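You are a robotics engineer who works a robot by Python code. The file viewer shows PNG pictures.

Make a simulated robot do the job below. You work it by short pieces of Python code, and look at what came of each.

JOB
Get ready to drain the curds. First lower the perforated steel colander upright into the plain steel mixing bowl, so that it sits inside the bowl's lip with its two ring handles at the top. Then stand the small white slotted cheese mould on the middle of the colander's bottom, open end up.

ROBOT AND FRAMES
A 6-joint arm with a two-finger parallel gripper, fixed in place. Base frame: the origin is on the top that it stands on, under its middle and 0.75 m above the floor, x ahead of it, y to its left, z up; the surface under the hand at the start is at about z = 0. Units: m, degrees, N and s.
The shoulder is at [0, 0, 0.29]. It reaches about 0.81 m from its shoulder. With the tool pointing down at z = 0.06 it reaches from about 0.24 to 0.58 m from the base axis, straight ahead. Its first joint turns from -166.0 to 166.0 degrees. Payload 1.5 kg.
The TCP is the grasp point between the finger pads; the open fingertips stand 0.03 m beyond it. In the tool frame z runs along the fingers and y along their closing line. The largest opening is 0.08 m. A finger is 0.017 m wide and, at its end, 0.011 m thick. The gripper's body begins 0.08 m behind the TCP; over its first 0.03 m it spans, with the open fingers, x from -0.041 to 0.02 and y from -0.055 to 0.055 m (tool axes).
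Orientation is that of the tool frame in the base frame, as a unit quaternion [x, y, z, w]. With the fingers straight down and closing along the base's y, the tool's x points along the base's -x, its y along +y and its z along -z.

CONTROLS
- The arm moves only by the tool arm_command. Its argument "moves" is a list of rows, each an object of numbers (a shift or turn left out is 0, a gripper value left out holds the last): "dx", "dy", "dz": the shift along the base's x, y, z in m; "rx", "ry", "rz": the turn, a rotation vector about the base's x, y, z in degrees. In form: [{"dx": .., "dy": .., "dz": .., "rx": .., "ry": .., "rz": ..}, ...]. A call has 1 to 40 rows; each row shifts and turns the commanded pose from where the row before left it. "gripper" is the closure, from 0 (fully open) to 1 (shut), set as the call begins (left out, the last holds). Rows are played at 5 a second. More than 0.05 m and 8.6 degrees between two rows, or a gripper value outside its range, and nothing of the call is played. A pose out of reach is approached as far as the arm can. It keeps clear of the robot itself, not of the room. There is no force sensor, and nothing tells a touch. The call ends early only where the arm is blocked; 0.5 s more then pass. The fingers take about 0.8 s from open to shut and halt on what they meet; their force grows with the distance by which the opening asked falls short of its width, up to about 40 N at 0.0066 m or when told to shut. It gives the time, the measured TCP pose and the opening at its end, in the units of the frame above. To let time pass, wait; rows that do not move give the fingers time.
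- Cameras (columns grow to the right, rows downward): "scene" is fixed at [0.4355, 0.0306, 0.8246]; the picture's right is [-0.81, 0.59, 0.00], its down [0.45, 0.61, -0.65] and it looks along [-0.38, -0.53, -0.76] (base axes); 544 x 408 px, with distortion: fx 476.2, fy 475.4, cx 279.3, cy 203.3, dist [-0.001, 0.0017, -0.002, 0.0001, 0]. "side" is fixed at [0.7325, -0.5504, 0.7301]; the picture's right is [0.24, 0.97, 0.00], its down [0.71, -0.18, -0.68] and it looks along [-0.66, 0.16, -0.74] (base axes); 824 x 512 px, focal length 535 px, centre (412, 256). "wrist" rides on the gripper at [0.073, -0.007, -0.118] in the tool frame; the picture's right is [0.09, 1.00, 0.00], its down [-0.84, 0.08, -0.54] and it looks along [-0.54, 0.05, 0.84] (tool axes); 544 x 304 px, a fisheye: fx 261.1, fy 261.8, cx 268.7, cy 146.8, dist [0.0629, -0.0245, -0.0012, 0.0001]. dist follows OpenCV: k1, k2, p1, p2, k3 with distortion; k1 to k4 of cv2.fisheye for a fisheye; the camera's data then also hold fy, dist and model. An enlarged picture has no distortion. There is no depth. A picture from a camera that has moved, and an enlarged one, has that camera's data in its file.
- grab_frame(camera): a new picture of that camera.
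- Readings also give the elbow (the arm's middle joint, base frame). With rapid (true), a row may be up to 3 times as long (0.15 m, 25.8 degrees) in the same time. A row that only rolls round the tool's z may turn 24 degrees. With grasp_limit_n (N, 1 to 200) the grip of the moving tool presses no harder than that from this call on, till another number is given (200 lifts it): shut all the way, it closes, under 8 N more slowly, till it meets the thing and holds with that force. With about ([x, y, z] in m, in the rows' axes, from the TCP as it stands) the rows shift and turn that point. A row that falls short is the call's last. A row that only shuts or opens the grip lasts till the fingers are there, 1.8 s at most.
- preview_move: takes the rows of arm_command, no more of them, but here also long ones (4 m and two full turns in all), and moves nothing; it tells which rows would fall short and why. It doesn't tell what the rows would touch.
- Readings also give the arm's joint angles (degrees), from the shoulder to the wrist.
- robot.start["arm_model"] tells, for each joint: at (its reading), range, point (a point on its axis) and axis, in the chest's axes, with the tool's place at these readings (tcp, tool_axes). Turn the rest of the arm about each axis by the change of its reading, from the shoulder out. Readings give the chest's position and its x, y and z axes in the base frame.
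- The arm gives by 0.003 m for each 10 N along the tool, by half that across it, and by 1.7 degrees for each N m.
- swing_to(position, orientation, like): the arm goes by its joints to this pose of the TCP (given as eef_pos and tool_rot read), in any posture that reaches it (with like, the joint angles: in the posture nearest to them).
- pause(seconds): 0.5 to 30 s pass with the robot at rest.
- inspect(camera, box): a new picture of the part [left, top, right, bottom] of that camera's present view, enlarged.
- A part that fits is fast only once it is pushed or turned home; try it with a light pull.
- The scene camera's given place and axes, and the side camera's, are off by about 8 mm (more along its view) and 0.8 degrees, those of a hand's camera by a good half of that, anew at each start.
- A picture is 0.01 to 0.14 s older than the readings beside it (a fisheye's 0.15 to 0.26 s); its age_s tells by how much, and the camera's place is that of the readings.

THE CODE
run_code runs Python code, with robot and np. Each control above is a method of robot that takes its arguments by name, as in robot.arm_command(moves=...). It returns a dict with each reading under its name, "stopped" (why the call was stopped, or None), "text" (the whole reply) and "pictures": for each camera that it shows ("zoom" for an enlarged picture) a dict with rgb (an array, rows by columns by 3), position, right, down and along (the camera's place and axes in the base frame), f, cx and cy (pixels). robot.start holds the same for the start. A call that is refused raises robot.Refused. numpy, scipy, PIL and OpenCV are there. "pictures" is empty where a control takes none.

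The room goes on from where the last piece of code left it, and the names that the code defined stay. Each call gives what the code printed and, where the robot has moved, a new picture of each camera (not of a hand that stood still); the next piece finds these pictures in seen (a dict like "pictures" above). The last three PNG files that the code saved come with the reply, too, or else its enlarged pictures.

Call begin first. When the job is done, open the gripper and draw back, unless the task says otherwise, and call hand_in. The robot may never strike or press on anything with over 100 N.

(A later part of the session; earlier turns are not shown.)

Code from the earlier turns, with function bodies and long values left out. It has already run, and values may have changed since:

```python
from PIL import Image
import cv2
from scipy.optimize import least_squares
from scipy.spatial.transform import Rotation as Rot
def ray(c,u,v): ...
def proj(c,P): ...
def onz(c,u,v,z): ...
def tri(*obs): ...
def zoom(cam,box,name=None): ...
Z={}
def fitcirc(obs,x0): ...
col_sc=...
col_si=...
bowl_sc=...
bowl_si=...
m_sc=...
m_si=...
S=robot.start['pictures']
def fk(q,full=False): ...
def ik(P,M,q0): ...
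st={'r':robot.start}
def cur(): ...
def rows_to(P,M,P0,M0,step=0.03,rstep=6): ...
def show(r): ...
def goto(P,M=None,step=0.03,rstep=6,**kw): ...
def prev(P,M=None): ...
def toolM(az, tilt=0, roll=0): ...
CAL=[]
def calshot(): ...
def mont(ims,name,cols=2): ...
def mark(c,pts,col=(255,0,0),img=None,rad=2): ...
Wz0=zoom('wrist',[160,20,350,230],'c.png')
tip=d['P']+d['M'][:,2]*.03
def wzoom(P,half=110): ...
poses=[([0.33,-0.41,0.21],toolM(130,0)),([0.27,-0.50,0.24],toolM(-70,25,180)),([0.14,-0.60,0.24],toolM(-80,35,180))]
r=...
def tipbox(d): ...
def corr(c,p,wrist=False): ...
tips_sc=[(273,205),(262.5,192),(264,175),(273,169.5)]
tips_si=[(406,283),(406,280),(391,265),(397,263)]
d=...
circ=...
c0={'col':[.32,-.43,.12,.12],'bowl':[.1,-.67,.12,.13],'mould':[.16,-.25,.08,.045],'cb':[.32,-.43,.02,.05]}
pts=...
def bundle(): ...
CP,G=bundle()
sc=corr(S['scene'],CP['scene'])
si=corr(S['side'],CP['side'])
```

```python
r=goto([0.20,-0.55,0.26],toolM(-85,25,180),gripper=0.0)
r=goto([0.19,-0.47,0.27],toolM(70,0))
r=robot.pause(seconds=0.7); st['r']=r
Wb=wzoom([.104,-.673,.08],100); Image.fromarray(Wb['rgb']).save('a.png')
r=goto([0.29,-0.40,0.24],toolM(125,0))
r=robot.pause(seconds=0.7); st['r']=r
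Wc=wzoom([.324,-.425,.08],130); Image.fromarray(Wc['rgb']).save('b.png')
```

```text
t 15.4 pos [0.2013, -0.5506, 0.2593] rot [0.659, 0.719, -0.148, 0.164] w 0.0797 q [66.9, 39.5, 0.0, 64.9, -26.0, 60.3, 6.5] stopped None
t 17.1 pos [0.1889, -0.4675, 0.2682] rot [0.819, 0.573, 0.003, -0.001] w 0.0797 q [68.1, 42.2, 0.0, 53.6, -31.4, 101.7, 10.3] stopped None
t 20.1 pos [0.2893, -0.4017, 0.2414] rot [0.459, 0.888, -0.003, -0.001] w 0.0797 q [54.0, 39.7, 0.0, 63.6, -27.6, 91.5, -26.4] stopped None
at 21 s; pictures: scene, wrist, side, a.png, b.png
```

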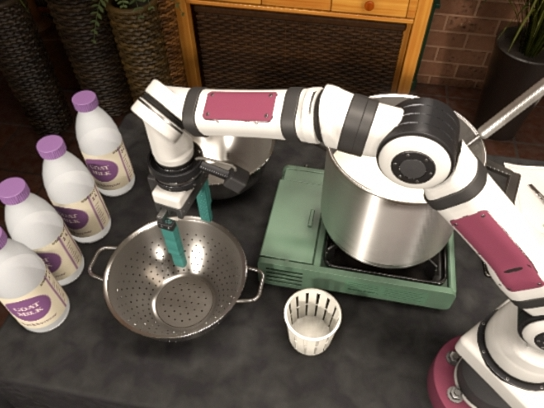

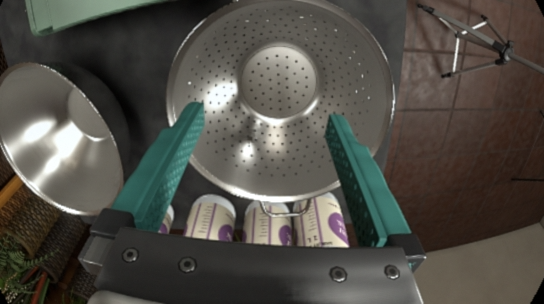

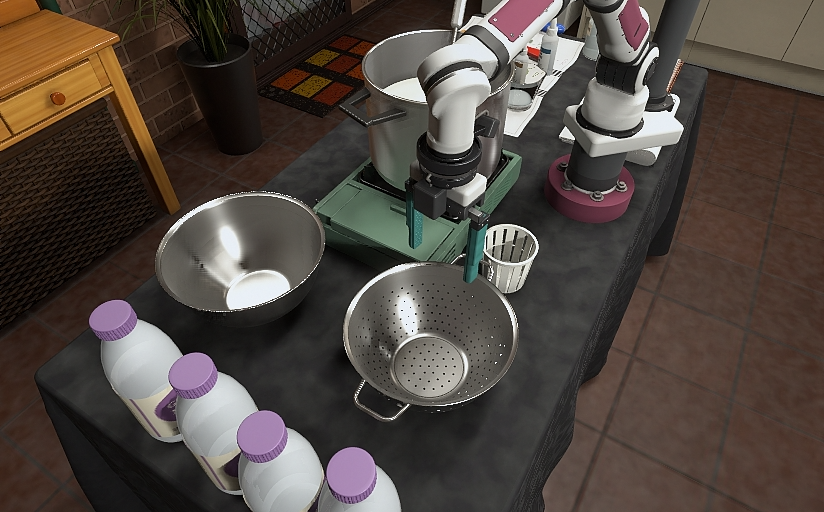

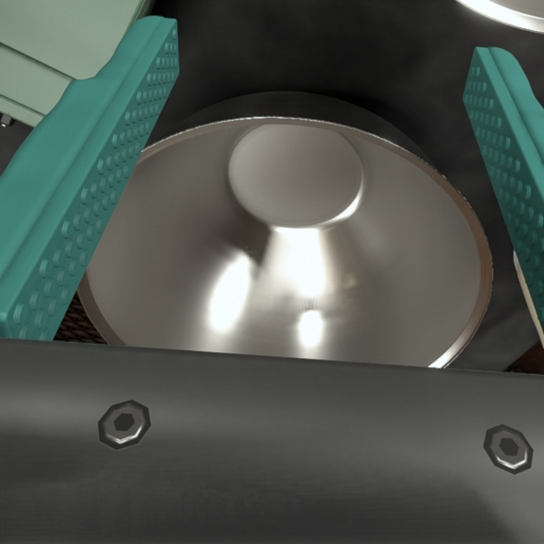

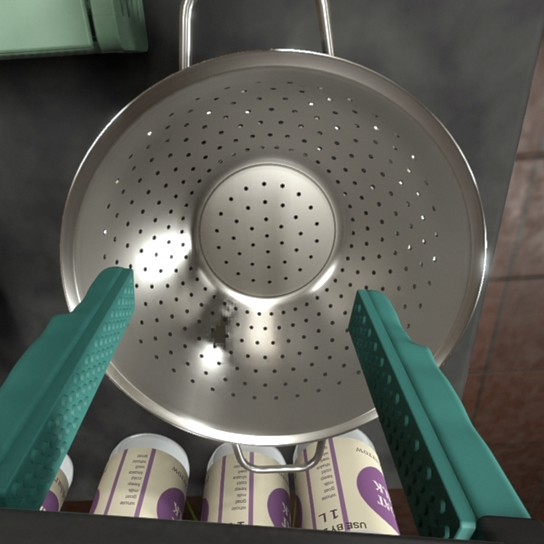

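```python
circ['col'].append(('w',Wc,[(280,49),(190,64),(110,122),(68,195),(60,255),(69,305),(108,375),(170,424),(275,446),(345,434),(445,365),(480,305),(488,245),(460,150),(400,86),(335,56)]))
circ['cb'].append(('w',Wc,[(267,164),(200,230),(268,298),(335,231)]))
circ['bowl'].append(('w',Wb,[(280,118),(200,126),(145,149),(80,300),(105,340),(360,129),(430,164),(478,217),(494,275),(480,325),(447,367)]))
circ['bb']=[('w',Wb,[(229,170),(296,228),(363,176),(250,212),(345,212)]),('sc',Z['bowl_sc'],[(292,241),(225,285),(362,280),(250,253),(335,251)]),('si',Z['bowl_si'],[(480,304),(372,385),(560,345),(420,322),(530,315)])];c0['bb']=[.1,-.67,.005,.055]
CP,G=bundle()
def holes(c):
    g=cv2.cvtColor(c['rgb'],cv2.COLOR_RGB2GRAY).astype(np.float32)
    bg=cv2.medianBlur(g.astype(np.uint8),13).astype(np.float32)
    m=((bg-g)>np.maximum(22,.25*bg)).astype(np.uint8)
    n,l,s,ce=cv2.connectedComponentsWithStats(m)
    return [ce[i] for i in range(1,n) if 5<=s[i,4]<=45 and max(s[i,2],s[i,3])<=8]
import scipy.ndimage as ndi
C=G['col'][:2]
acc=np.zeros((3,560,560))
for j,(n,c) in enumerate((('scene',Z['col_sc']),('side',Z['col_si']),('wrist',Wc),('wrist',Wz0))):
    cc=corr(c,CP[n])
    for u,v in holes(c):
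        o,d=ray(cc,u,v); zz=np.arange(0,.14,.00025)
        P=o+d*((zz-o[2])/d[2])[:,None]; rr=np.hypot(*(P[:,:2]-C).T)
        ok=rr<.1399
        acc[min(j,2),(559-zz[ok]/.00025).round().astype(int),(rr[ok]/.00025).astype(int)]+=1
a=np.stack([ndi.gaussian_filter(x,2) for x in acc],2); a/=a.max((0,1))
tot=a.sum(2)
Image.fromarray((np.clip(a*1.5,0,1)*255).astype(np.uint8)).save('a.png')
pk=(ndi.maximum_filter(tot,21)==tot)&(tot>.35*tot.max())
for i,j in zip(*np.nonzero(pk)): print('z %.4f r %.4f  %.2f'%((559-i)*.00025,j*.00025,tot[i,j]))
```

```text
rms 0.6613086249045995 tips [ 1.3  0.4 -0.4 -1.1  0.8  1.3 -0.7  0.8 -0.3  1.3 -0.7 -0.1 -0.4 -0.3
 -1.1 -1.4]
scene [-0.0025 -0.0039  0.0125 -0.0185 -0.0044 -0.0116]
side [ 0.0007  0.002   0.      0.0031 -0.0028  0.0002]
wrist [-0.0002  0.0008 -0.0039  0.006  -0.0005 -0.0035]
col [ 0.3254 -0.4242  0.1271  0.1191]
bowl [ 0.1066 -0.6708  0.1254  0.1293]
mould [ 0.17   -0.2452  0.0863  0.048 ]
cb [ 0.3259 -0.424   0.0238  0.0524]
bb [ 0.1076 -0.6707  0.0057  0.0528]
h1 [ 0.4098 -0.5427  0.1241]
h2 [ 0.4437 -0.5094  0.122 ]
h3 [ 0.2073 -0.3408  0.1232]
h4 [ 0.2414 -0.3063  0.123 ]
b1 [ 0.3062 -0.7905  0.2447]
b2 [ 0.4012 -0.7023  0.2432]
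b3 [ 0.4855 -0.6352  0.245 ]
z 0.1398 r 0.0870  1.00
z 0.1365 r 0.0790  1.09
z 0.1355 r 0.0973  1.14
z 0.1345 r 0.0680  1.04
z 0.1315 r 0.0845  1.00
z 0.1308 r 0.0708  0.99
z 0.1303 r 0.0750  1.25
z 0.1295 r 0.0895  0.98
z 0.1247 r 0.0873  0.98
z 0.1205 r 0.0793  1.28
z 0.1185 r 0.0690  0.97
z 0.1178 r 0.0843  1.29
z 0.1160 r 0.0573  0.98
z 0.1138 r 0.0755  1.07
z 0.1135 r 0.0853  1.14
z 0.1082 r 0.0895  1.21
z 0.1062 r 0.0932  1.33
z 0.1057 r 0.0813  1.16
z 0.1013 r 0.0970  1.45
z 0.0950 r 0.0760  1.03
z 0.0943 r 0.1020  1.52
z 0.0905 r 0.0793  1.07
z 0.0905 r 0.0925  1.40
z 0.0885 r 0.1060  1.82
z 0.0848 r 0.0968  1.47
z 0.0840 r 0.0700  0.97
z 0.0818 r 0.0858  1.32
z 0.0772 r 0.1020  1.98
z 0.0737 r 0.0915  1.48
z 0.0720 r 0.0785  1.21
z 0.0660 r 0.0968  2.12
z 0.0555 r 0.0900  2.36
z 0.0478 r 0.0813  2.55
z 0.0408 r 0.1008  1.05
z 0.0385 r 0.0727  2.68
z 0.0305 r 0.0780  1.28
z 0.0295 r 0.0640  2.74
z 0.0222 r 0.0258  1.06
z 0.0222 r 0.0385  1.62
z 0.0178 r 0.0718  1.23
at 21 s; pictures: a.png
```

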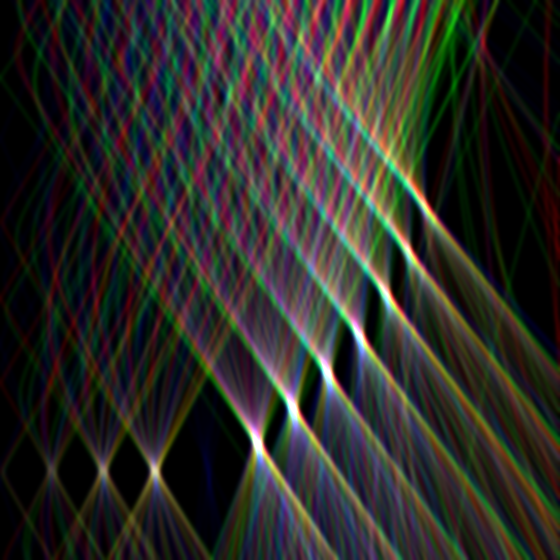

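```python
C=G['col'][:2].copy(); B=G['bowl'][:2].copy()
Mg=toolM(-90,20,-90)
Pg=np.array([C[0],C[1]+0.1155,0.125])+Mg[:,2]*0.004
print(Mg.round(3),Pg)
q=st['r']['joint angles']
qq=[45,30,0,90,-20,70,110]
print('pick',ik(Pg,Mg,qq),ik(Pg+[0,0,.16],Mg,qq))
Rz=lambda a:Rot.from_euler('z',a,degrees=True).as_matrix()
off=Pg-np.r_[C,0]
for dz in (0.16,0.01):
    print('place',ik(np.r_[B,dz]+Rz(-21)@off,Rz(-21)@Mg,[70,40,0,70,-20,70,110]))
r=goto([0.31,-0.33,0.26],toolM(60,0))
r=goto(Pg-Mg[:,2]*0.075,Mg,gripper=0.55)
r=robot.pause(seconds=0.6); st['r']=r; show(r)
z=wzoom(Pg,90); Image.fromarray(z['rgb']).save('a.png')
z=zoom('side',[420,170,560,310],'b.png')
```

```text
[[ 1.    -0.     0.   ]
 [-0.    -0.94  -0.342]
 [ 0.     0.342 -0.94 ]] [ 0.32543752 -0.31011722  0.12124123]
pick (array([ 35.6,  34. ,   0. , 104.6, -40.4,  38.6, 158.9]), 0.0) (array([ 35.6,  19.4,   0. ,  91.4, -38. ,  69. , 133.8]), 0.0)
place (array([ 70.4,  47.6,   0. ,  44.1, -38.9,  87.2, 107.3]), 0.0)
place (array([ 70.4,  53.7,   0. ,  63.4, -32.4,  56.9, 125.2]), 0.0)
t 23.4 pos [0.3105, -0.3296, 0.2593] rot [0.867, 0.498, 0.001, 0.003] w 0.0797 q [46.7, 29.7, 0.0, 76.7, -25.5, 87.1, 48.1] stopped None
t 26.0 pos [0.3265, -0.285, 0.1935] rot [0.985, 0.004, 0.0, 0.175] w 0.0362 q [32.5, 23.7, 0.0, 104.2, -38.1, 50.9, 150.5] stopped None
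t 26.6 pos [0.3265, -0.2851, 0.1937] rot [0.985, 0.005, 0.001, 0.174] w 0.0362 q [32.6, 23.7, 0.0, 104.2, -38.0, 50.9, 150.2] stopped None
at 27 s; pictures: scene, wrist, side, a.png, b.png
```

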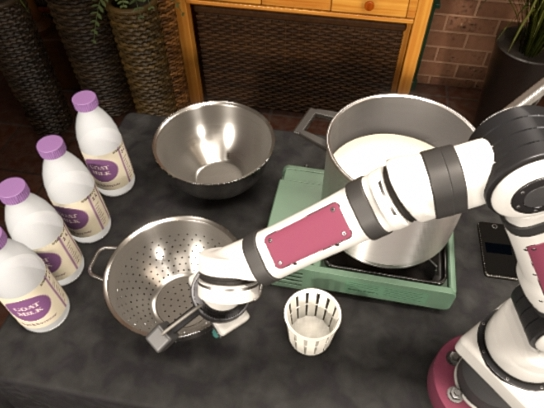

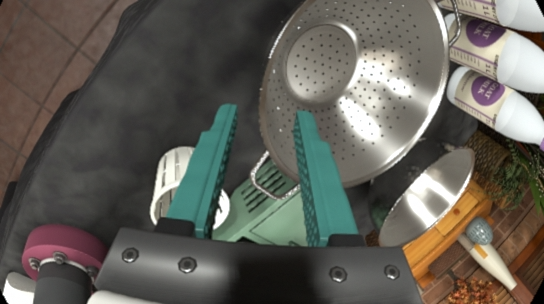

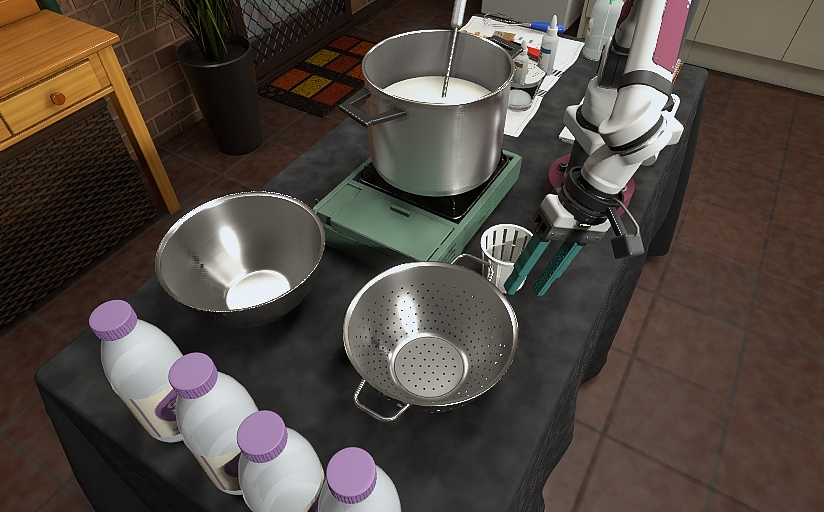

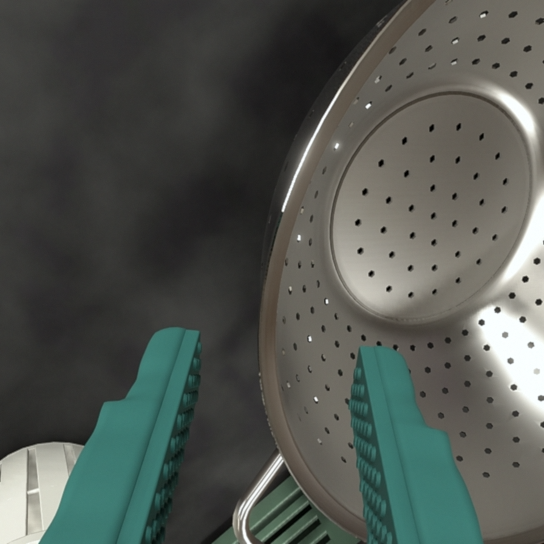

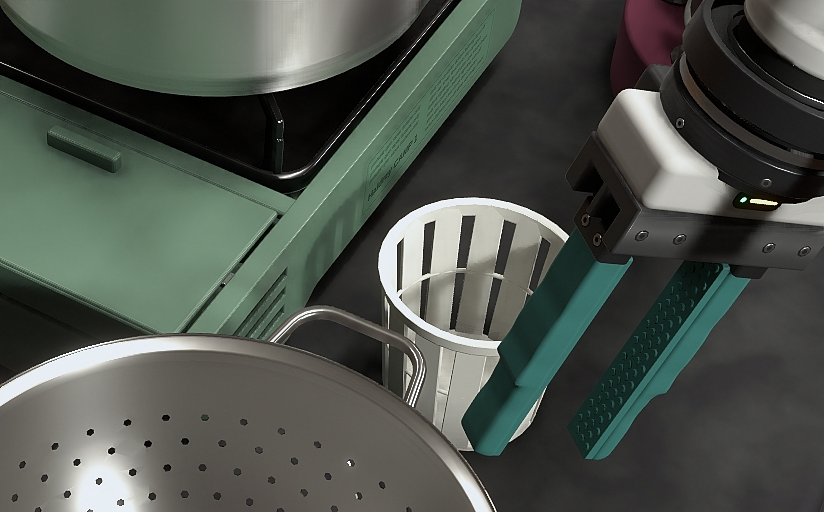

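```python
r=goto(Pg,Mg,step=0.012)
r=robot.pause(seconds=0.6); st['r']=r; show(r)
z=wzoom(Pg,70); Image.fromarray(z['rgb']).save('a.png')
z=zoom('side',[460,270,570,360],'b.png')
```

```text
t 28.2 pos [0.3255, -0.2967, 0.1592] rot [0.988, 0.003, 0.0, 0.155] w 0.0362 q [35.1, 28.4, 0.0, 103.9, -35.0, 45.9, 149.5] stopped stopped in row 6: the arm was blocked; the commanded pose is now the measured one
t 28.8 pos [0.3256, -0.2968, 0.1594] rot [0.987, 0.003, 0.002, 0.161] w 0.0362 q [34.8, 28.2, 0.0, 104.3, -35.8, 45.4, 150.7] stopped None
at 29 s; pictures: scene, wrist, side, a.png, b.png
```

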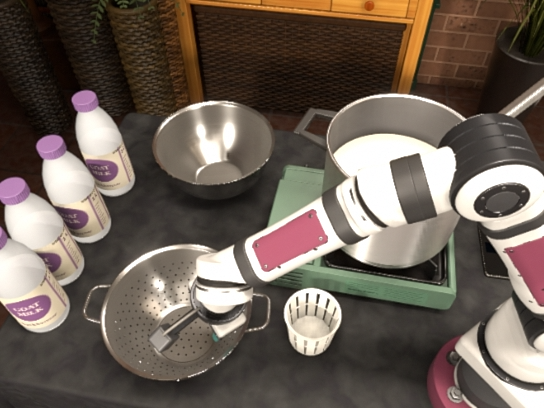

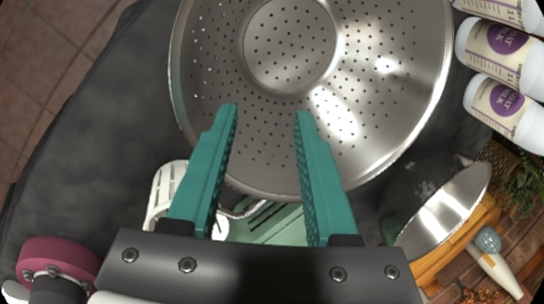

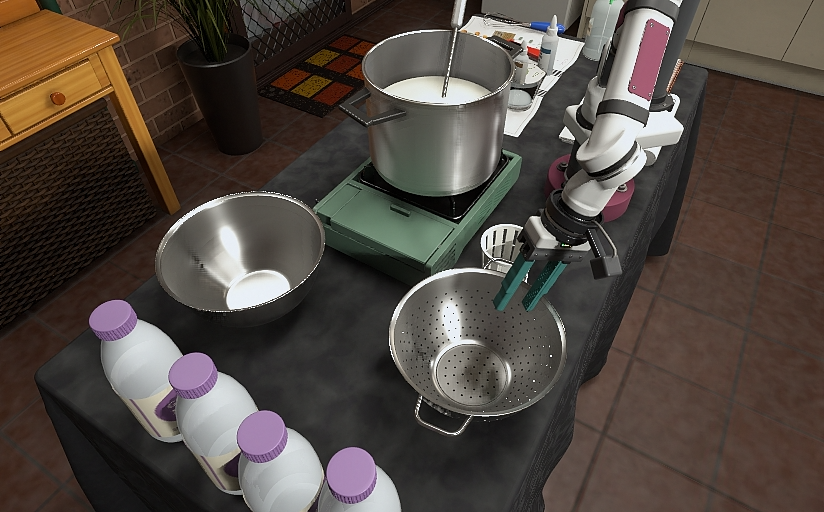

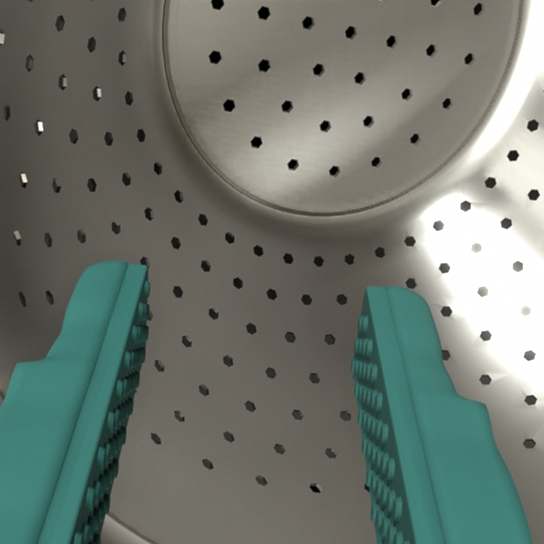

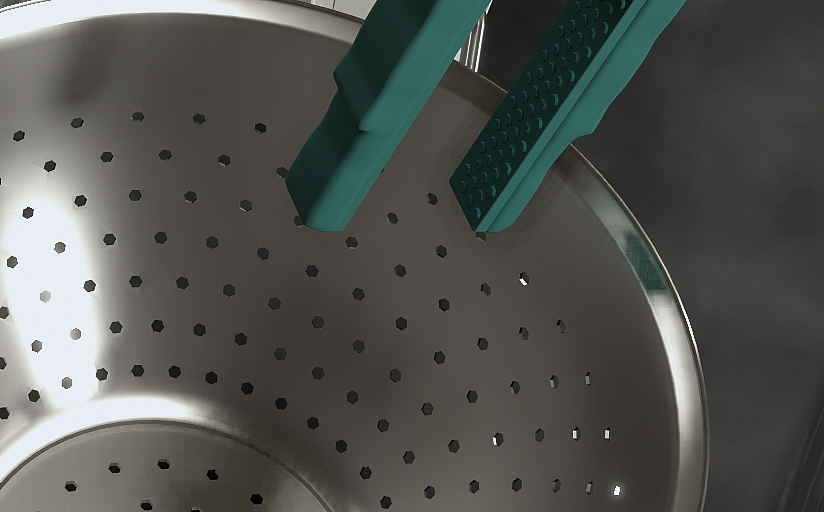

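```python
print(r['text'])
Z['c2_si']=zoom('side',[360,215,600,445],'b.png')
Z['c2_sc']=zoom('scene',[70,225,280,395],'a.png')
Z['c2_w']=zoom('wrist',[140,0,470,260],'c.png')
```

```text
time_s: 28.8
eef_pos: [0.3256, -0.2968, 0.1594]
tool_rot: [0.987, 0.003, 0.002, 0.161]
grip_width: 0.0362
joint angles: [34.8, 28.2, 0.0, 104.3, -35.8, 45.4, 150.7]
elbow: [0.1381, -0.095, 0.5397]
chest position: [-0.0, 0.0001, 0.2905]
chest axes: [[1.0, 0.0, 0.0], [0.0, 1.0, 0.0], [0.0, 0.0, 1.0]]
at 29 s; pictures: b.png, a.png, c.png
```

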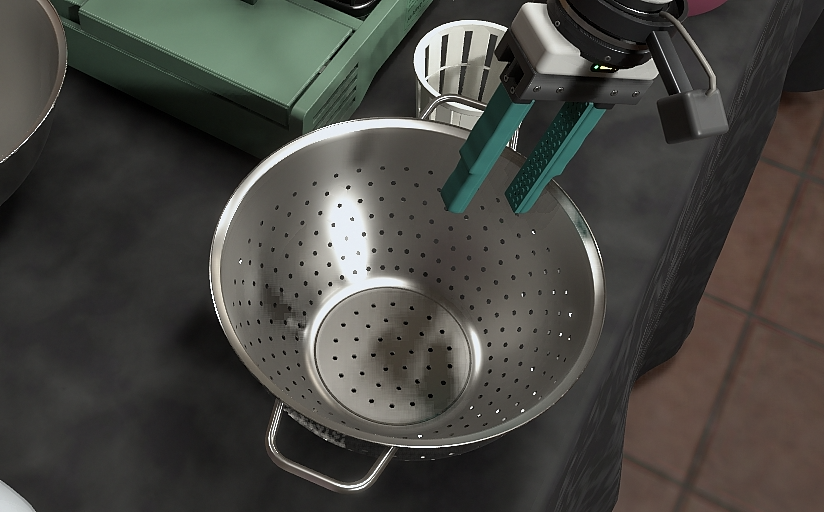

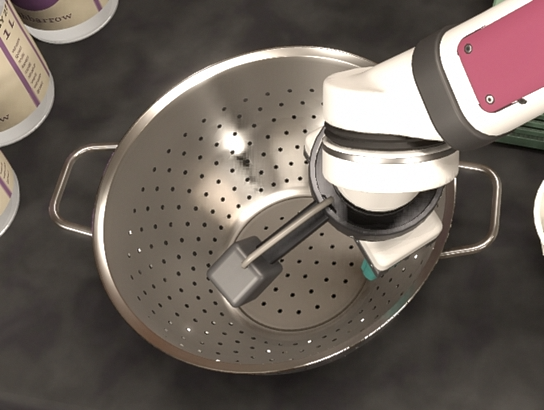

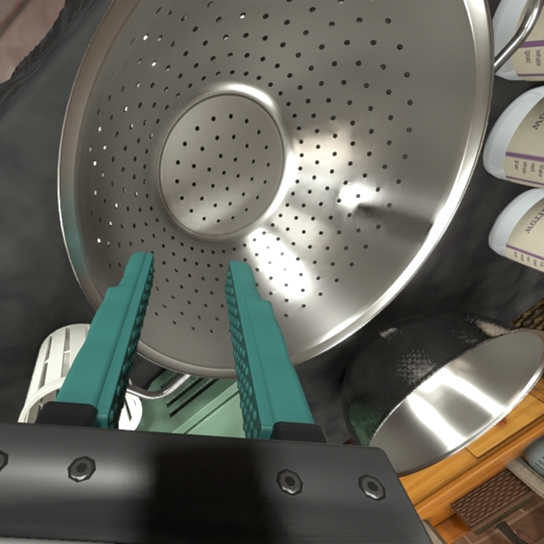

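```python
def fit3(obs,x0,R=None):
    def res(p):
        n=np.array([p[4],p[5],1.]);n/=np.linalg.norm(n);r=[]
        for cam,c,pp in obs:
            cc=corr(c,CP[cam])
            for u,v in pp:
                o,d=ray(cc,u,v);P=o+d*((p[:3]-o)@n)/(d@n)
                r.append(np.linalg.norm(P-p[:3])-p[3])
        if R: r.append((p[3]-R)*5)
        return r
    s=least_squares(res,np.r_[x0,0,0],x_scale=.01);p=s.x
    print('centre',p[:3].round(4),'R %.4f'%p[3],'tilt deg (normal toward x,y)',np.degrees(np.arctan(p[4:])).round(1),'rms %.4f'%np.std(s.fun))
    return p
p=fit3([('side',Z['c2_si'],[(380,118),(300,137),(232,196),(209,270),(228,345),(270,393),(340,434),(430,447),(510,429),(580,375),(606,295),(588,222)]),
('scene',Z['c2_sc'],[(290,46),(200,68),(135,120),(93,225),(120,310),(180,357),(260,375),(350,349),(420,290)]),
('wrist',Z['c2_w'],[(98,0),(66,100),(57,190),(78,280),(140,356),(210,378),(310,358),(400,290),(460,205),(492,100),(490,20)])],[.35,-.37,.125,.119])
p2=fit3([('side',Z['c2_si'],[(388,287),(314,352),(392,424),(472,358)]),('wrist',Z['c2_w'],[(230,95),(160,175),(215,237),(284,165)])],[.35,-.37,.02,.052],R=.0524)
```

```text
centre [ 0.3516 -0.3662  0.125 ] R 0.1207 tilt deg (normal toward x,y) [-0.9 -0.6] rms 0.0018
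centre [ 0.3515 -0.3654  0.019 ] R 0.0525 tilt deg (normal toward x,y) [-0.1  0.5] rms 0.0003
at 29 s; pictures: none, as the robot has not moved
```

```python
P,M=cur()
r=goto(P+[0,0,0.06],Mg,step=0.015)
a=corr(Z['c2_sc'],CP['scene']);b=corr(Z['c2_si'],CP['side'])
h1=tri((a,78,153),(b,273,458));h2=tri((a,55,214),(b,360,487));h3=onz(a,493,172,.123);h4=onz(a,487,243,.123)
print(h1,h2,h3,h4)
ax=(h3+h4)/2-(h1[0]+h2[0])/2; haz=np.degrees(np.arctan2(ax[1],ax[0])); print('handle az',haz,(h3+h4+h1[0]+h2[0])/4)
si=corr(S['side'],CP['side']);sc=corr(S['scene'],CP['scene'])
print('edge',[onz(si,u,v,0).round(3) for u,v in ((600,305),(570,390),(530,500))],[onz(sc,u,v,0).round(3) for u,v in ((0,378),(180,407))])
C=np.array([0.3515,-0.3658])
Pg=np.array([C[0],C[1]+0.1155,0.125])+Mg[:,2]*0.004
print(ik(Pg,Mg,r['joint angles']),ik(Pg-Mg[:,2]*.075,Mg,r['joint angles']))
for a_ in (0,10,20):
    print(a_,ik(np.r_[C,0]+Rz(a_)@(Pg-np.r_[C,0]),Rz(a_)@Mg,r['joint angles']))
```

```text
t 30.0 pos [0.3253, -0.2952, 0.2192] rot [0.985, -0.002, -0.001, 0.173] w 0.0362 q [34.0, 22.0, 0.0, 100.6, -37.3, 56.4, 144.6] stopped None
(array([ 0.45109795, -0.47573085,  0.12107241]), [0.0012452041504231054, 0.0012452041504230791]) (array([ 0.48054975, -0.43621014,  0.12758463]), [0.0014959788706187258, 0.0014959788706187815]) [ 0.22534447 -0.29842806  0.123     ] [ 0.25780134 -0.25804542  0.123     ]
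handle az 141.60084043134668 [ 0.35369838 -0.36710362  0.12366426]
edge [array([ 0.268, -0.106,  0.   ]), array([ 0.404, -0.226,  0.   ]), array([ 0.538, -0.345,  0.   ])] [array([ 0.65 , -0.489,  0.   ]), array([ 0.422, -0.269,  0.   ])]
(array([ 26.4,  32.9,   0. , 106.7, -42.5,  41.3, 168.3]), 0.0) (array([ 23. ,  23. ,   0. , 105.8, -40.1,  53.8, 160. ]), 0.0)
0 (array([ 26.4,  32.9,   0. , 106.7, -42.5,  41.3, 168.3]), 0.0)
10 (array([ 29.2,  29.1,   0. , 113.9, -42.4,  32.8, 161.4]), 0.0)
20 (array([ 33.1,  26. ,   0. , 119.6, -40.4,  24.9, 151.1]), 0.0)
at 30 s; pictures: scene, wrist, side
```

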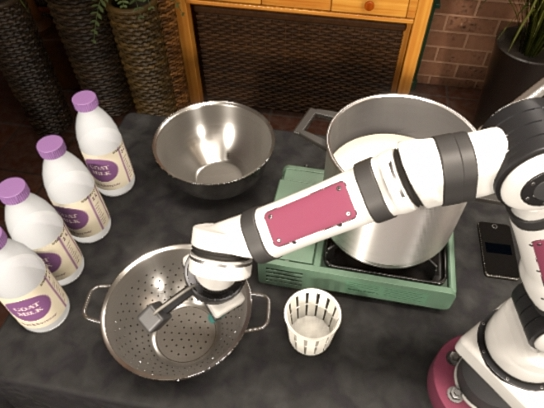

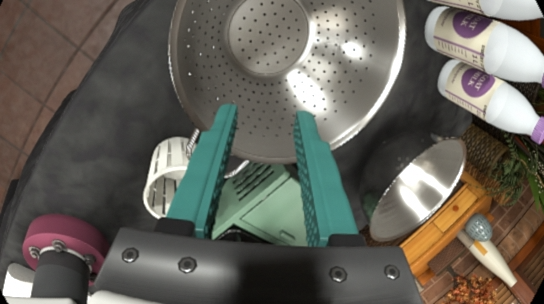

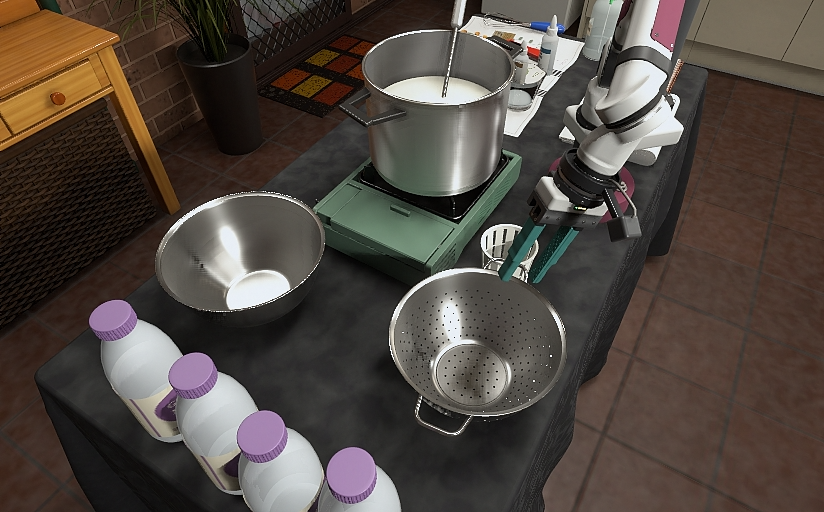

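```python
GA=100
Mg=Rz(GA-90)@toolM(-90,20,-90)
eg=np.array([np.cos(np.radians(GA)),np.sin(np.radians(GA)),0])
Pg=np.r_[C,0.125]+eg*0.1155+Mg[:,2]*0.004
r=goto(Pg-Mg[:,2]*0.075,Mg,step=.02,rstep=4)
r=goto(Pg-Mg[:,2]*0.050,Mg,step=.008)
r=robot.pause(seconds=0.6); st['r']=r; show(r); print(Pg-Mg[:,2]*0.050)
def circle(c,n=72): 
    t=np.linspace(0,2*np.pi,n,endpoint=False); return np.stack([c[0]+c[3]*np.cos(t),c[1]+c[3]*np.sin(t),c[2]+0*t],1)
z=wzoom(Pg,80); cz=corr(z,CP['wrist']); Image.fromarray(mark(cz,np.r_[circle([*C,.125,.12]),[Pg]])).save('a.png')
z=zoom('side',[490,270,610,370]); cz=corr(z,CP['side']); Image.fromarray(mark(cz,np.r_[circle([*C,.125,.12]),[Pg]])).save('b.png')
```

```text
t 31.3 pos [0.3264, -0.2286, 0.1918] rot [0.981, 0.087, 0.013, 0.175] w 0.0362 q [25.9, 17.5, 0.0, 114.2, -38.4, 45.8, 151.4] stopped None
t 32.3 pos [0.3293, -0.2362, 0.168] rot [0.982, 0.085, 0.015, 0.171] w 0.0362 q [27.1, 21.3, 0.0, 114.3, -38.3, 41.2, 153.7] stopped None
t 32.9 pos [0.3281, -0.2369, 0.1681] rot [0.981, 0.085, 0.016, 0.171] w 0.0362 q [27.1, 21.2, 0.0, 114.3, -38.3, 41.1, 153.7] stopped None
[ 0.32871164 -0.2365608   0.16822586]
at 33 s; pictures: scene, wrist, side, a.png, b.png
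```

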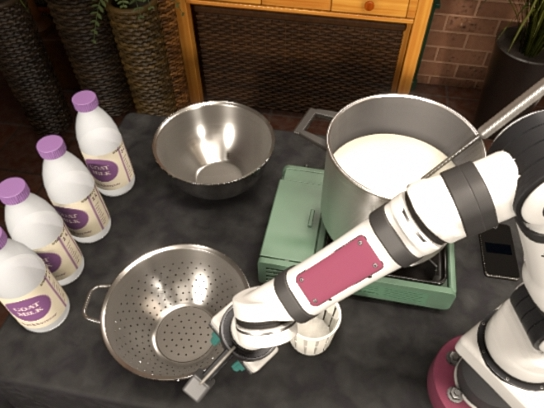

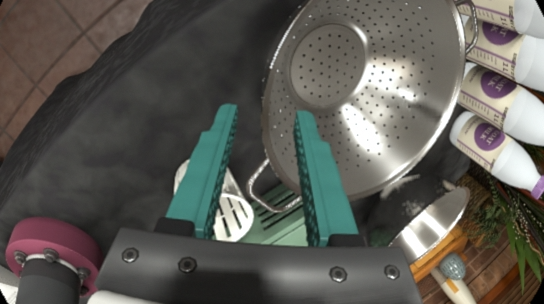

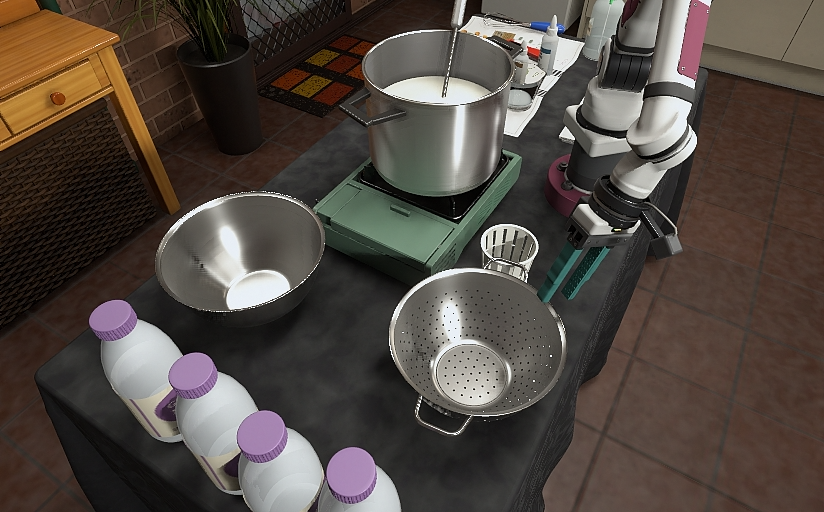

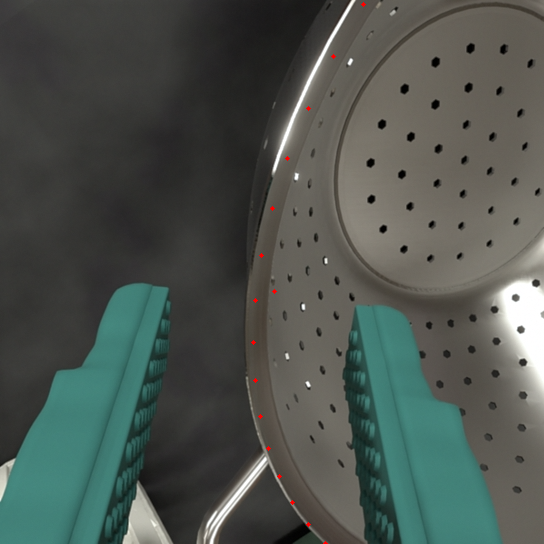

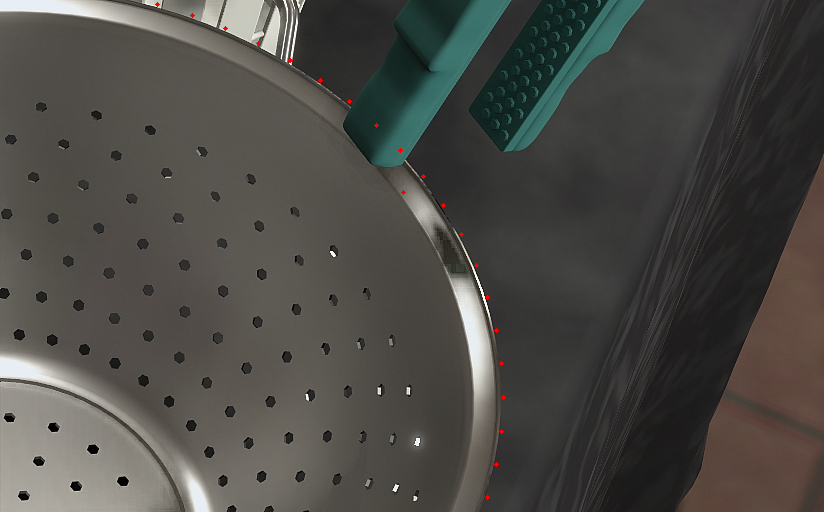

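```python
def shift(a,b,box):
    l,t,rr,bb=box
    A=cv2.cvtColor(a,cv2.COLOR_RGB2GRAY)[t:bb,l:rr].astype(np.float32);Bm=cv2.cvtColor(b,cv2.COLOR_RGB2GRAY)[t:bb,l:rr].astype(np.float32)
    return np.array(cv2.phaseCorrelate(A,Bm,cv2.createHanningWindow((rr-l,bb-t),cv2.CV_32F))[0])
ref=robot.grab_frame(camera='side')['pictures']['side']['rgb']
for s_ in (.044,.038,.032,.026,.020,.014,.007,0):
    r=goto(Pg-Mg[:,2]*s_,Mg,step=.004)
    im=robot.grab_frame(camera='side')['pictures']['side']['rgb']
    sh=shift(ref,im,(375,330,500,445)); print(s_,sh.round(2))
    if r['stopped'] or np.abs(sh).max()>0.8: break
z=wzoom(Pg,80); Image.fromarray(z['rgb']).save('a.png')
z=zoom('side',[490,270,610,370],'b.png')
```

```text
t 33.6 pos [0.3308, -0.2381, 0.1624] rot [0.981, 0.085, 0.015, 0.171] w 0.0362 q [27.2, 22.3, 0.0, 114.0, -38.6, 40.3, 154.5] stopped None
0.044 [ 0.51 -0.01]
t 34.6 pos [0.3291, -0.2412, 0.157] rot [0.981, 0.087, 0.015, 0.175] w 0.0362 q [27.6, 22.9, 0.0, 114.6, -39.7, 38.8, 156.0] stopped None
0.038 [0.5 0. ]
t 35.2 pos [0.3298, -0.2425, 0.1521] rot [0.981, 0.086, 0.015, 0.174] w 0.0362 q [27.9, 23.9, 0.0, 114.4, -40.0, 37.9, 156.7] stopped None
0.032 [0.51 0.  ]
t 35.9 pos [0.3302, -0.2453, 0.1443] rot [0.981, 0.086, 0.014, 0.174] w 0.0362 q [28.0, 25.0, 0.0, 114.4, -40.5, 36.8, 157.9] stopped None
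0.026 [ 0.5 -0. ]
t 36.6 pos [0.33, -0.2461, 0.1413] rot [0.981, 0.087, 0.017, 0.171] w 0.0362 q [28.5, 25.6, 0.0, 114.3, -39.8, 35.8, 157.5] stopped None
0.02 [ 0.5  -0.01]
t 37.5 pos [0.33, -0.2486, 0.1333] rot [0.981, 0.085, 0.015, 0.172] w 0.0362 q [28.6, 26.8, 0.0, 114.4, -41.0, 34.9, 159.2] stopped None
0.014 [ 0.51 -0.  ]
t 38.3 pos [0.3308, -0.2512, 0.1299] rot [0.981, 0.085, 0.016, 0.172] w 0.0362 q [28.9, 27.8, 0.0, 113.9, -41.3, 34.1, 159.8] stopped None
0.007 [ 0.51 -0.01]
t 39.1 pos [0.3326, -0.2526, 0.1208] rot [0.981, 0.085, 0.015, 0.172] w 0.0362 q [29.1, 29.2, 0.0, 113.5, -42.0, 33.1, 161.0] stopped None
0 [ 0.51 -0.  ]
at 39 s; pictures: scene, wrist, side, a.png, b.png
```

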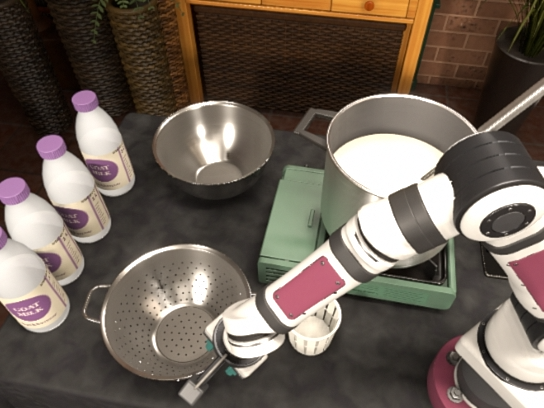

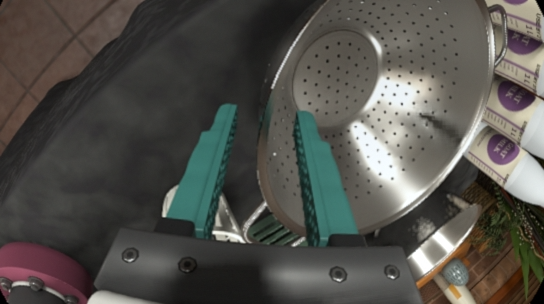

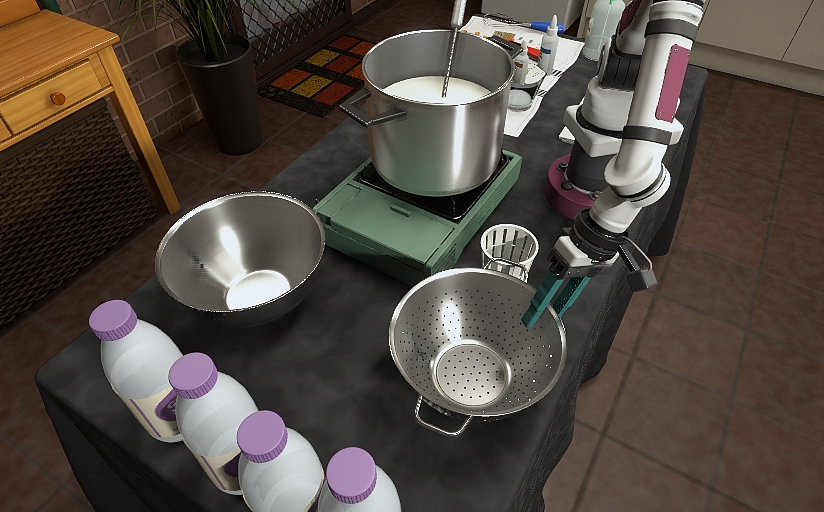

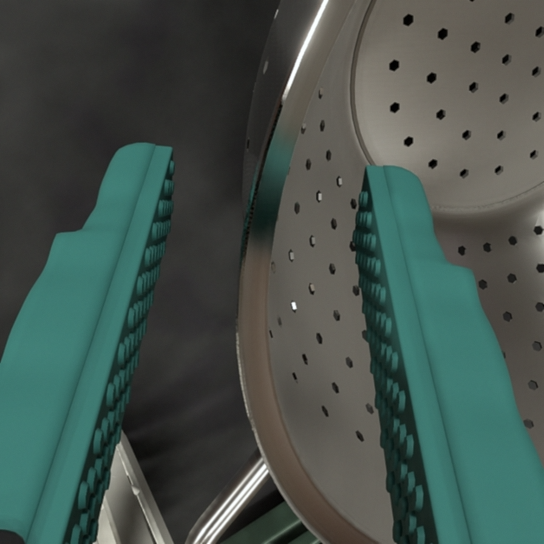

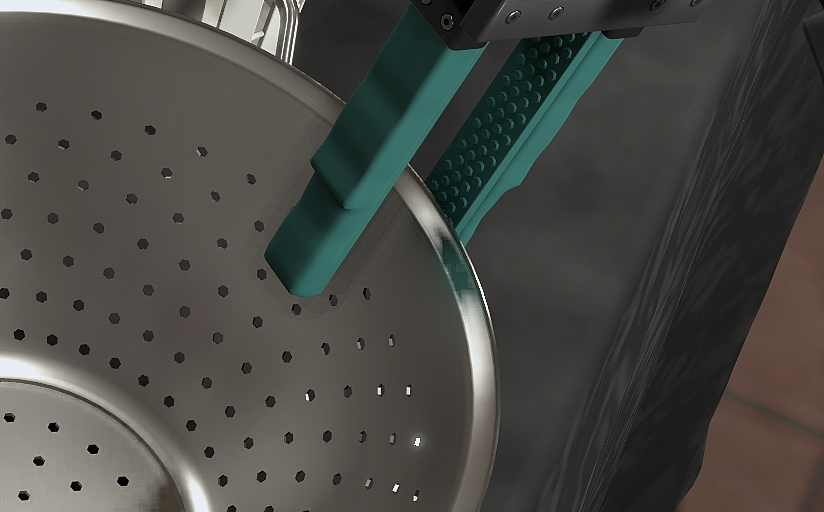

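```python
r=robot.arm_command(moves=[{}],gripper=0.84); st['r']=r; show(r)
r=robot.arm_command(moves=[{},{},{},{}],gripper=1.0); st['r']=r; show(r)
Wg0=zoom('wrist',[200,0,520,250],'a.png')
P,M=cur()
r=goto(P+[0,0,0.025],Mg,step=.005)
r=robot.pause(seconds=0.8); st['r']=r; show(r)
Wg1=zoom('wrist',[200,0,520,250],'c.png')
Z['c3_si']=zoom('side',[360,205,600,435],'b.png')
```

```text
t 39.6 pos [0.3326, -0.2526, 0.1207] rot [0.981, 0.085, 0.013, 0.175] w 0.0126 q [28.9, 29.3, 0.0, 113.5, -42.6, 33.3, 161.5] stopped None
t 40.8 pos [0.3325, -0.2527, 0.1208] rot [0.981, 0.084, 0.015, 0.173] w 0.008 q [29.0, 29.2, 0.0, 113.5, -42.4, 33.2, 161.5] stopped None
t 42.5 pos [0.3325, -0.2534, 0.1455] rot [0.981, 0.089, 0.014, 0.174] w 0.008 q [28.9, 25.9, 0.0, 112.8, -39.9, 37.2, 155.9] stopped None
t 43.3 pos [0.3315, -0.2527, 0.1454] rot [0.981, 0.089, 0.014, 0.175] w 0.008 q [29.0, 25.8, 0.0, 112.9, -39.9, 37.1, 155.8] stopped None
at 43 s; pictures: scene, wrist, side, a.png, c.png, b.png
```

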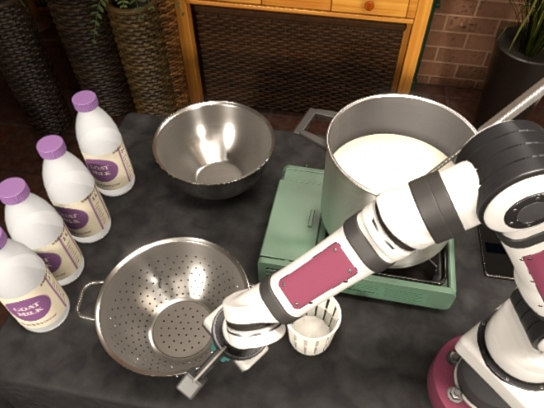

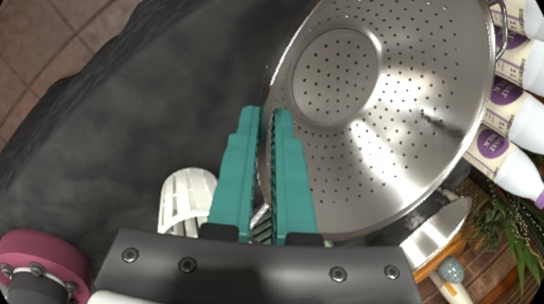

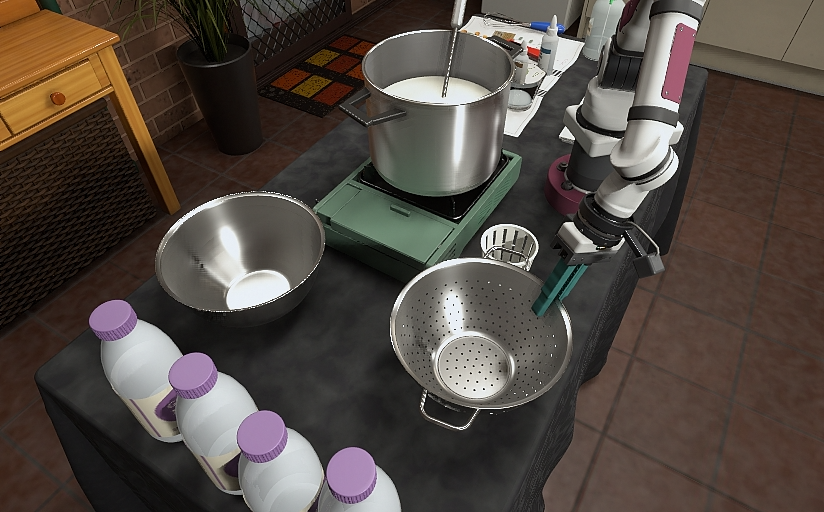

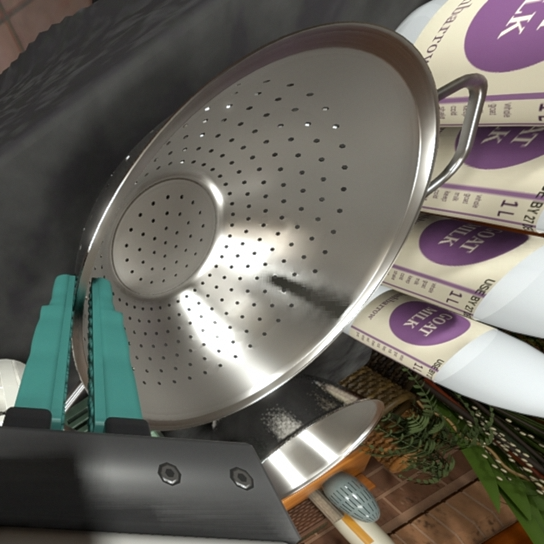

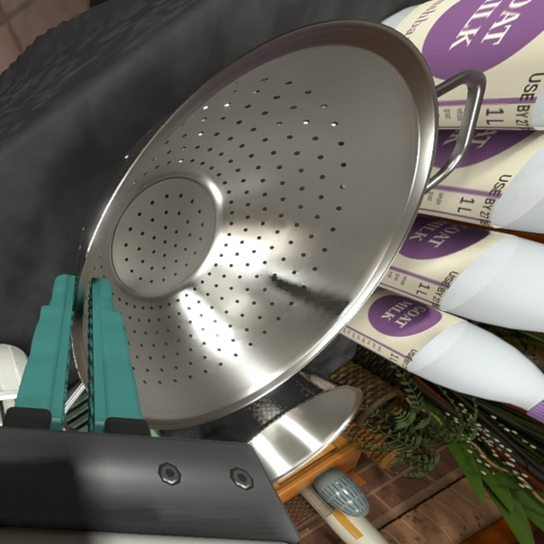

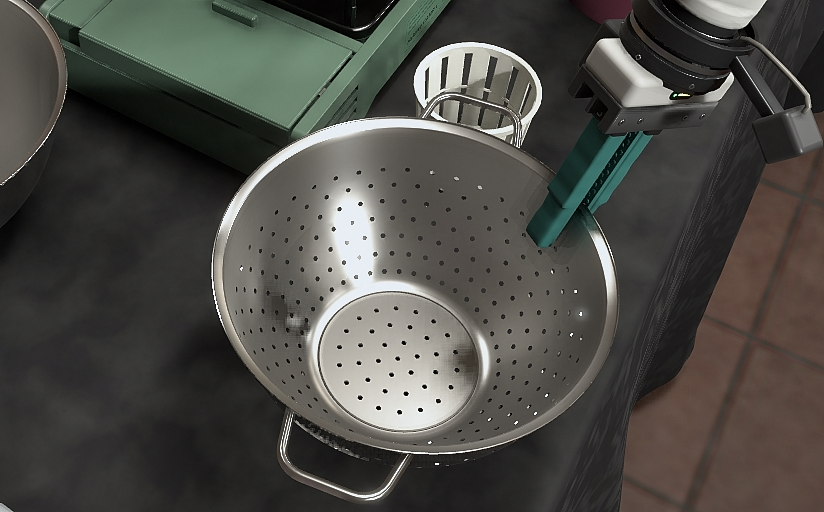

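```python
relP=Pg-np.r_[C,0]+np.array([.001,0,0])
def colpose(cxy,dz,ga): 
    return np.r_[cxy,dz]+Rz(ga-GA)@relP, Rz(ga-GA)@Mg
way=[colpose(C,0.16,100),colpose([0.245,-0.545],0.16,85),colpose(B,0.155,69)]
for P,M in way: print(P.round(3),ik(P,M,[50,30,0,80,-38,70,120]))
for P,M in way:
    r=goto(P,M,step=.016,rstep=3)
    if r['stopped']: break
r=robot.pause(seconds=0.8); st['r']=r; show(r)
Z['c4_si']=zoom('side',[90,90,370,345],'b.png')
Z['c4_sc']=zoom('scene',[100,15,320,215],'a.png')
```

```text
[ 0.333 -0.253  0.281] (array([ 29.1,  12.9,   0. , 100.4, -36.4,  64.7, 132.6]), 0.0)
[ 0.256 -0.432  0.281] (array([ 53.5,  27.3,   0. ,  79.1, -34.5,  69.6, 118.6]), 0.0)
[ 0.148 -0.565  0.276] (array([ 70.4,  47.7,   0. ,  44.8, -38.6,  86.1, 108. ]), 0.0)
t 45.4 pos [0.3335, -0.253, 0.2813] rot [0.982, 0.083, 0.017, 0.17] w 0.0077 q [29.2, 13.1, 0.0, 100.1, -36.1, 65.0, 132.5] stopped None
t 48.5 pos [0.2551, -0.4314, 0.2801] rot [0.984, -0.042, -0.008, 0.175] w 0.0077 q [53.6, 27.4, 0.0, 79.3, -34.4, 69.2, 118.7] stopped None
t 51.2 pos [0.1489, -0.5649, 0.277] rot [0.969, -0.178, -0.03, 0.17] w 0.0077 q [70.2, 47.8, 0.0, 44.3, -38.6, 86.4, 107.7] stopped None
t 52.0 pos [0.149, -0.565, 0.2768] rot [0.968, -0.178, -0.031, 0.172] w 0.0077 q [70.2, 47.8, 0.0, 44.5, -38.6, 86.3, 107.8] stopped None
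at 52 s; pictures: scene, wrist, side, b.png, a.png
```

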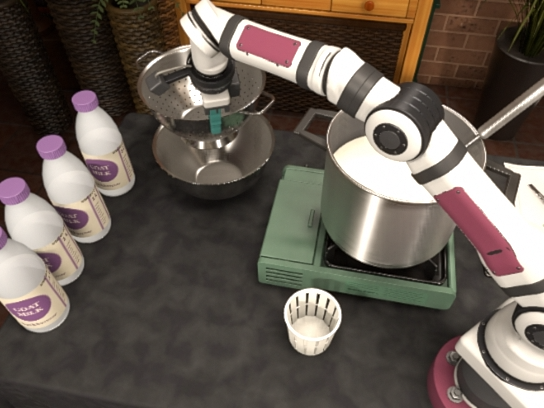

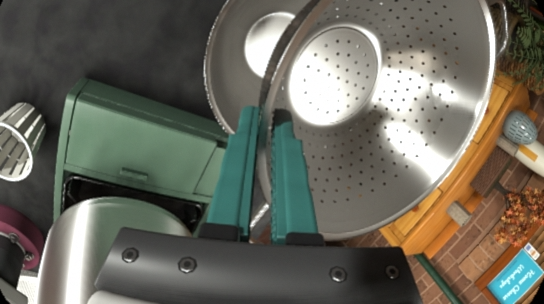

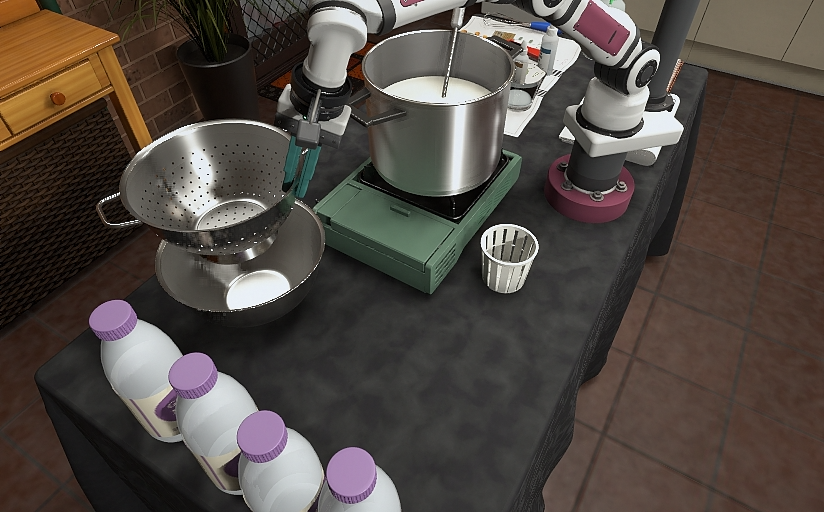

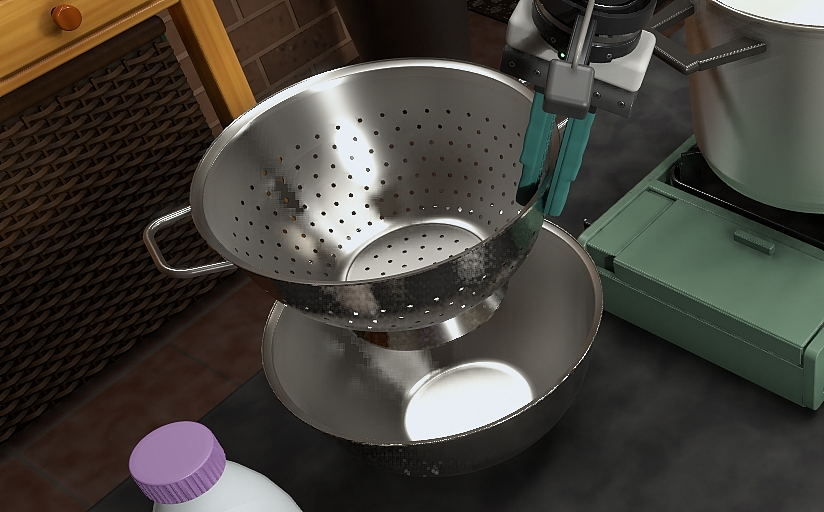

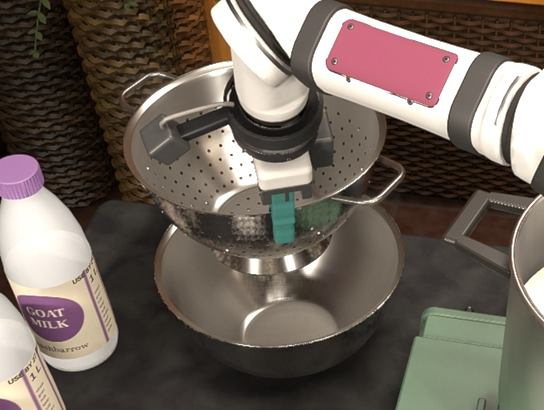

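```python
p=fit3([('side',Z['c4_si'],[(410,58),(330,69),(250,108),(205,158),(190,200),(205,240),(250,270),(330,286),(410,274),(480,243),(490,68),(525,87)]),
('scene',Z['c4_sc'],[(220,63),(165,83),(132,118),(123,150),(135,183),(170,205),(230,215),(325,203),(370,172),(387,135)])],[*B,.28,.119])
cc=corr(Z['c4_si'],CP['side'])
for u,v in [(400,351),(450,343),(495,313),(507,285),(360,339)]:
    Pp=onz(cc,u,v,p[2]-.125);print(np.linalg.norm(Pp[:2]-p[:2]).round(4))
cc=corr(Z['c4_sc'],CP['scene'])
for u,v in [(215,257),(240,271),(270,275),(305,267),(330,245)]:
    Pp=onz(cc,u,v,p[2]-.125);print(np.linalg.norm(Pp[:2]-p[:2]).round(4))
print(B)
pb=fit3([('side',Z['c4_si'],[(275,303),(262,350),(280,400),(330,433),(410,444),(500,425),(570,375),(603,300),(580,245)]),
('scene',Z['c4_sc'],[(168,228),(154,275),(175,313),(225,340),(280,347),(340,333),(390,300),(405,255),(390,215)])],[*B,.125,.129])
cc=corr(Z['bowl_si'],CP['side'])
for u,v in [(470,77),(350,98),(172,295),(660,205),(200,205)]:
    Pp=onz(cc,u,v,.124);print('bowl inner',np.linalg.norm(Pp[:2]-B).round(4))
```

```text
centre [ 0.113  -0.6717  0.2806] R 0.1196 tilt deg (normal toward x,y) [0.3 0.4] rms 0.0016
0.0613
0.061
0.0611
0.0606
0.0616
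0.0625
0.0594
0.0593
0.0607
0.0623
[ 0.10661655 -0.67077753]
centre [ 0.1057 -0.671   0.1245] R 0.1294 tilt deg (normal toward x,y) [-0.5  0.5] rms 0.0009
bowl inner 0.1205
bowl inner 0.1194
bowl inner 0.1228
bowl inner 0.1246
bowl inner 0.121
at 52 s; pictures: none, as the robot has not moved
```

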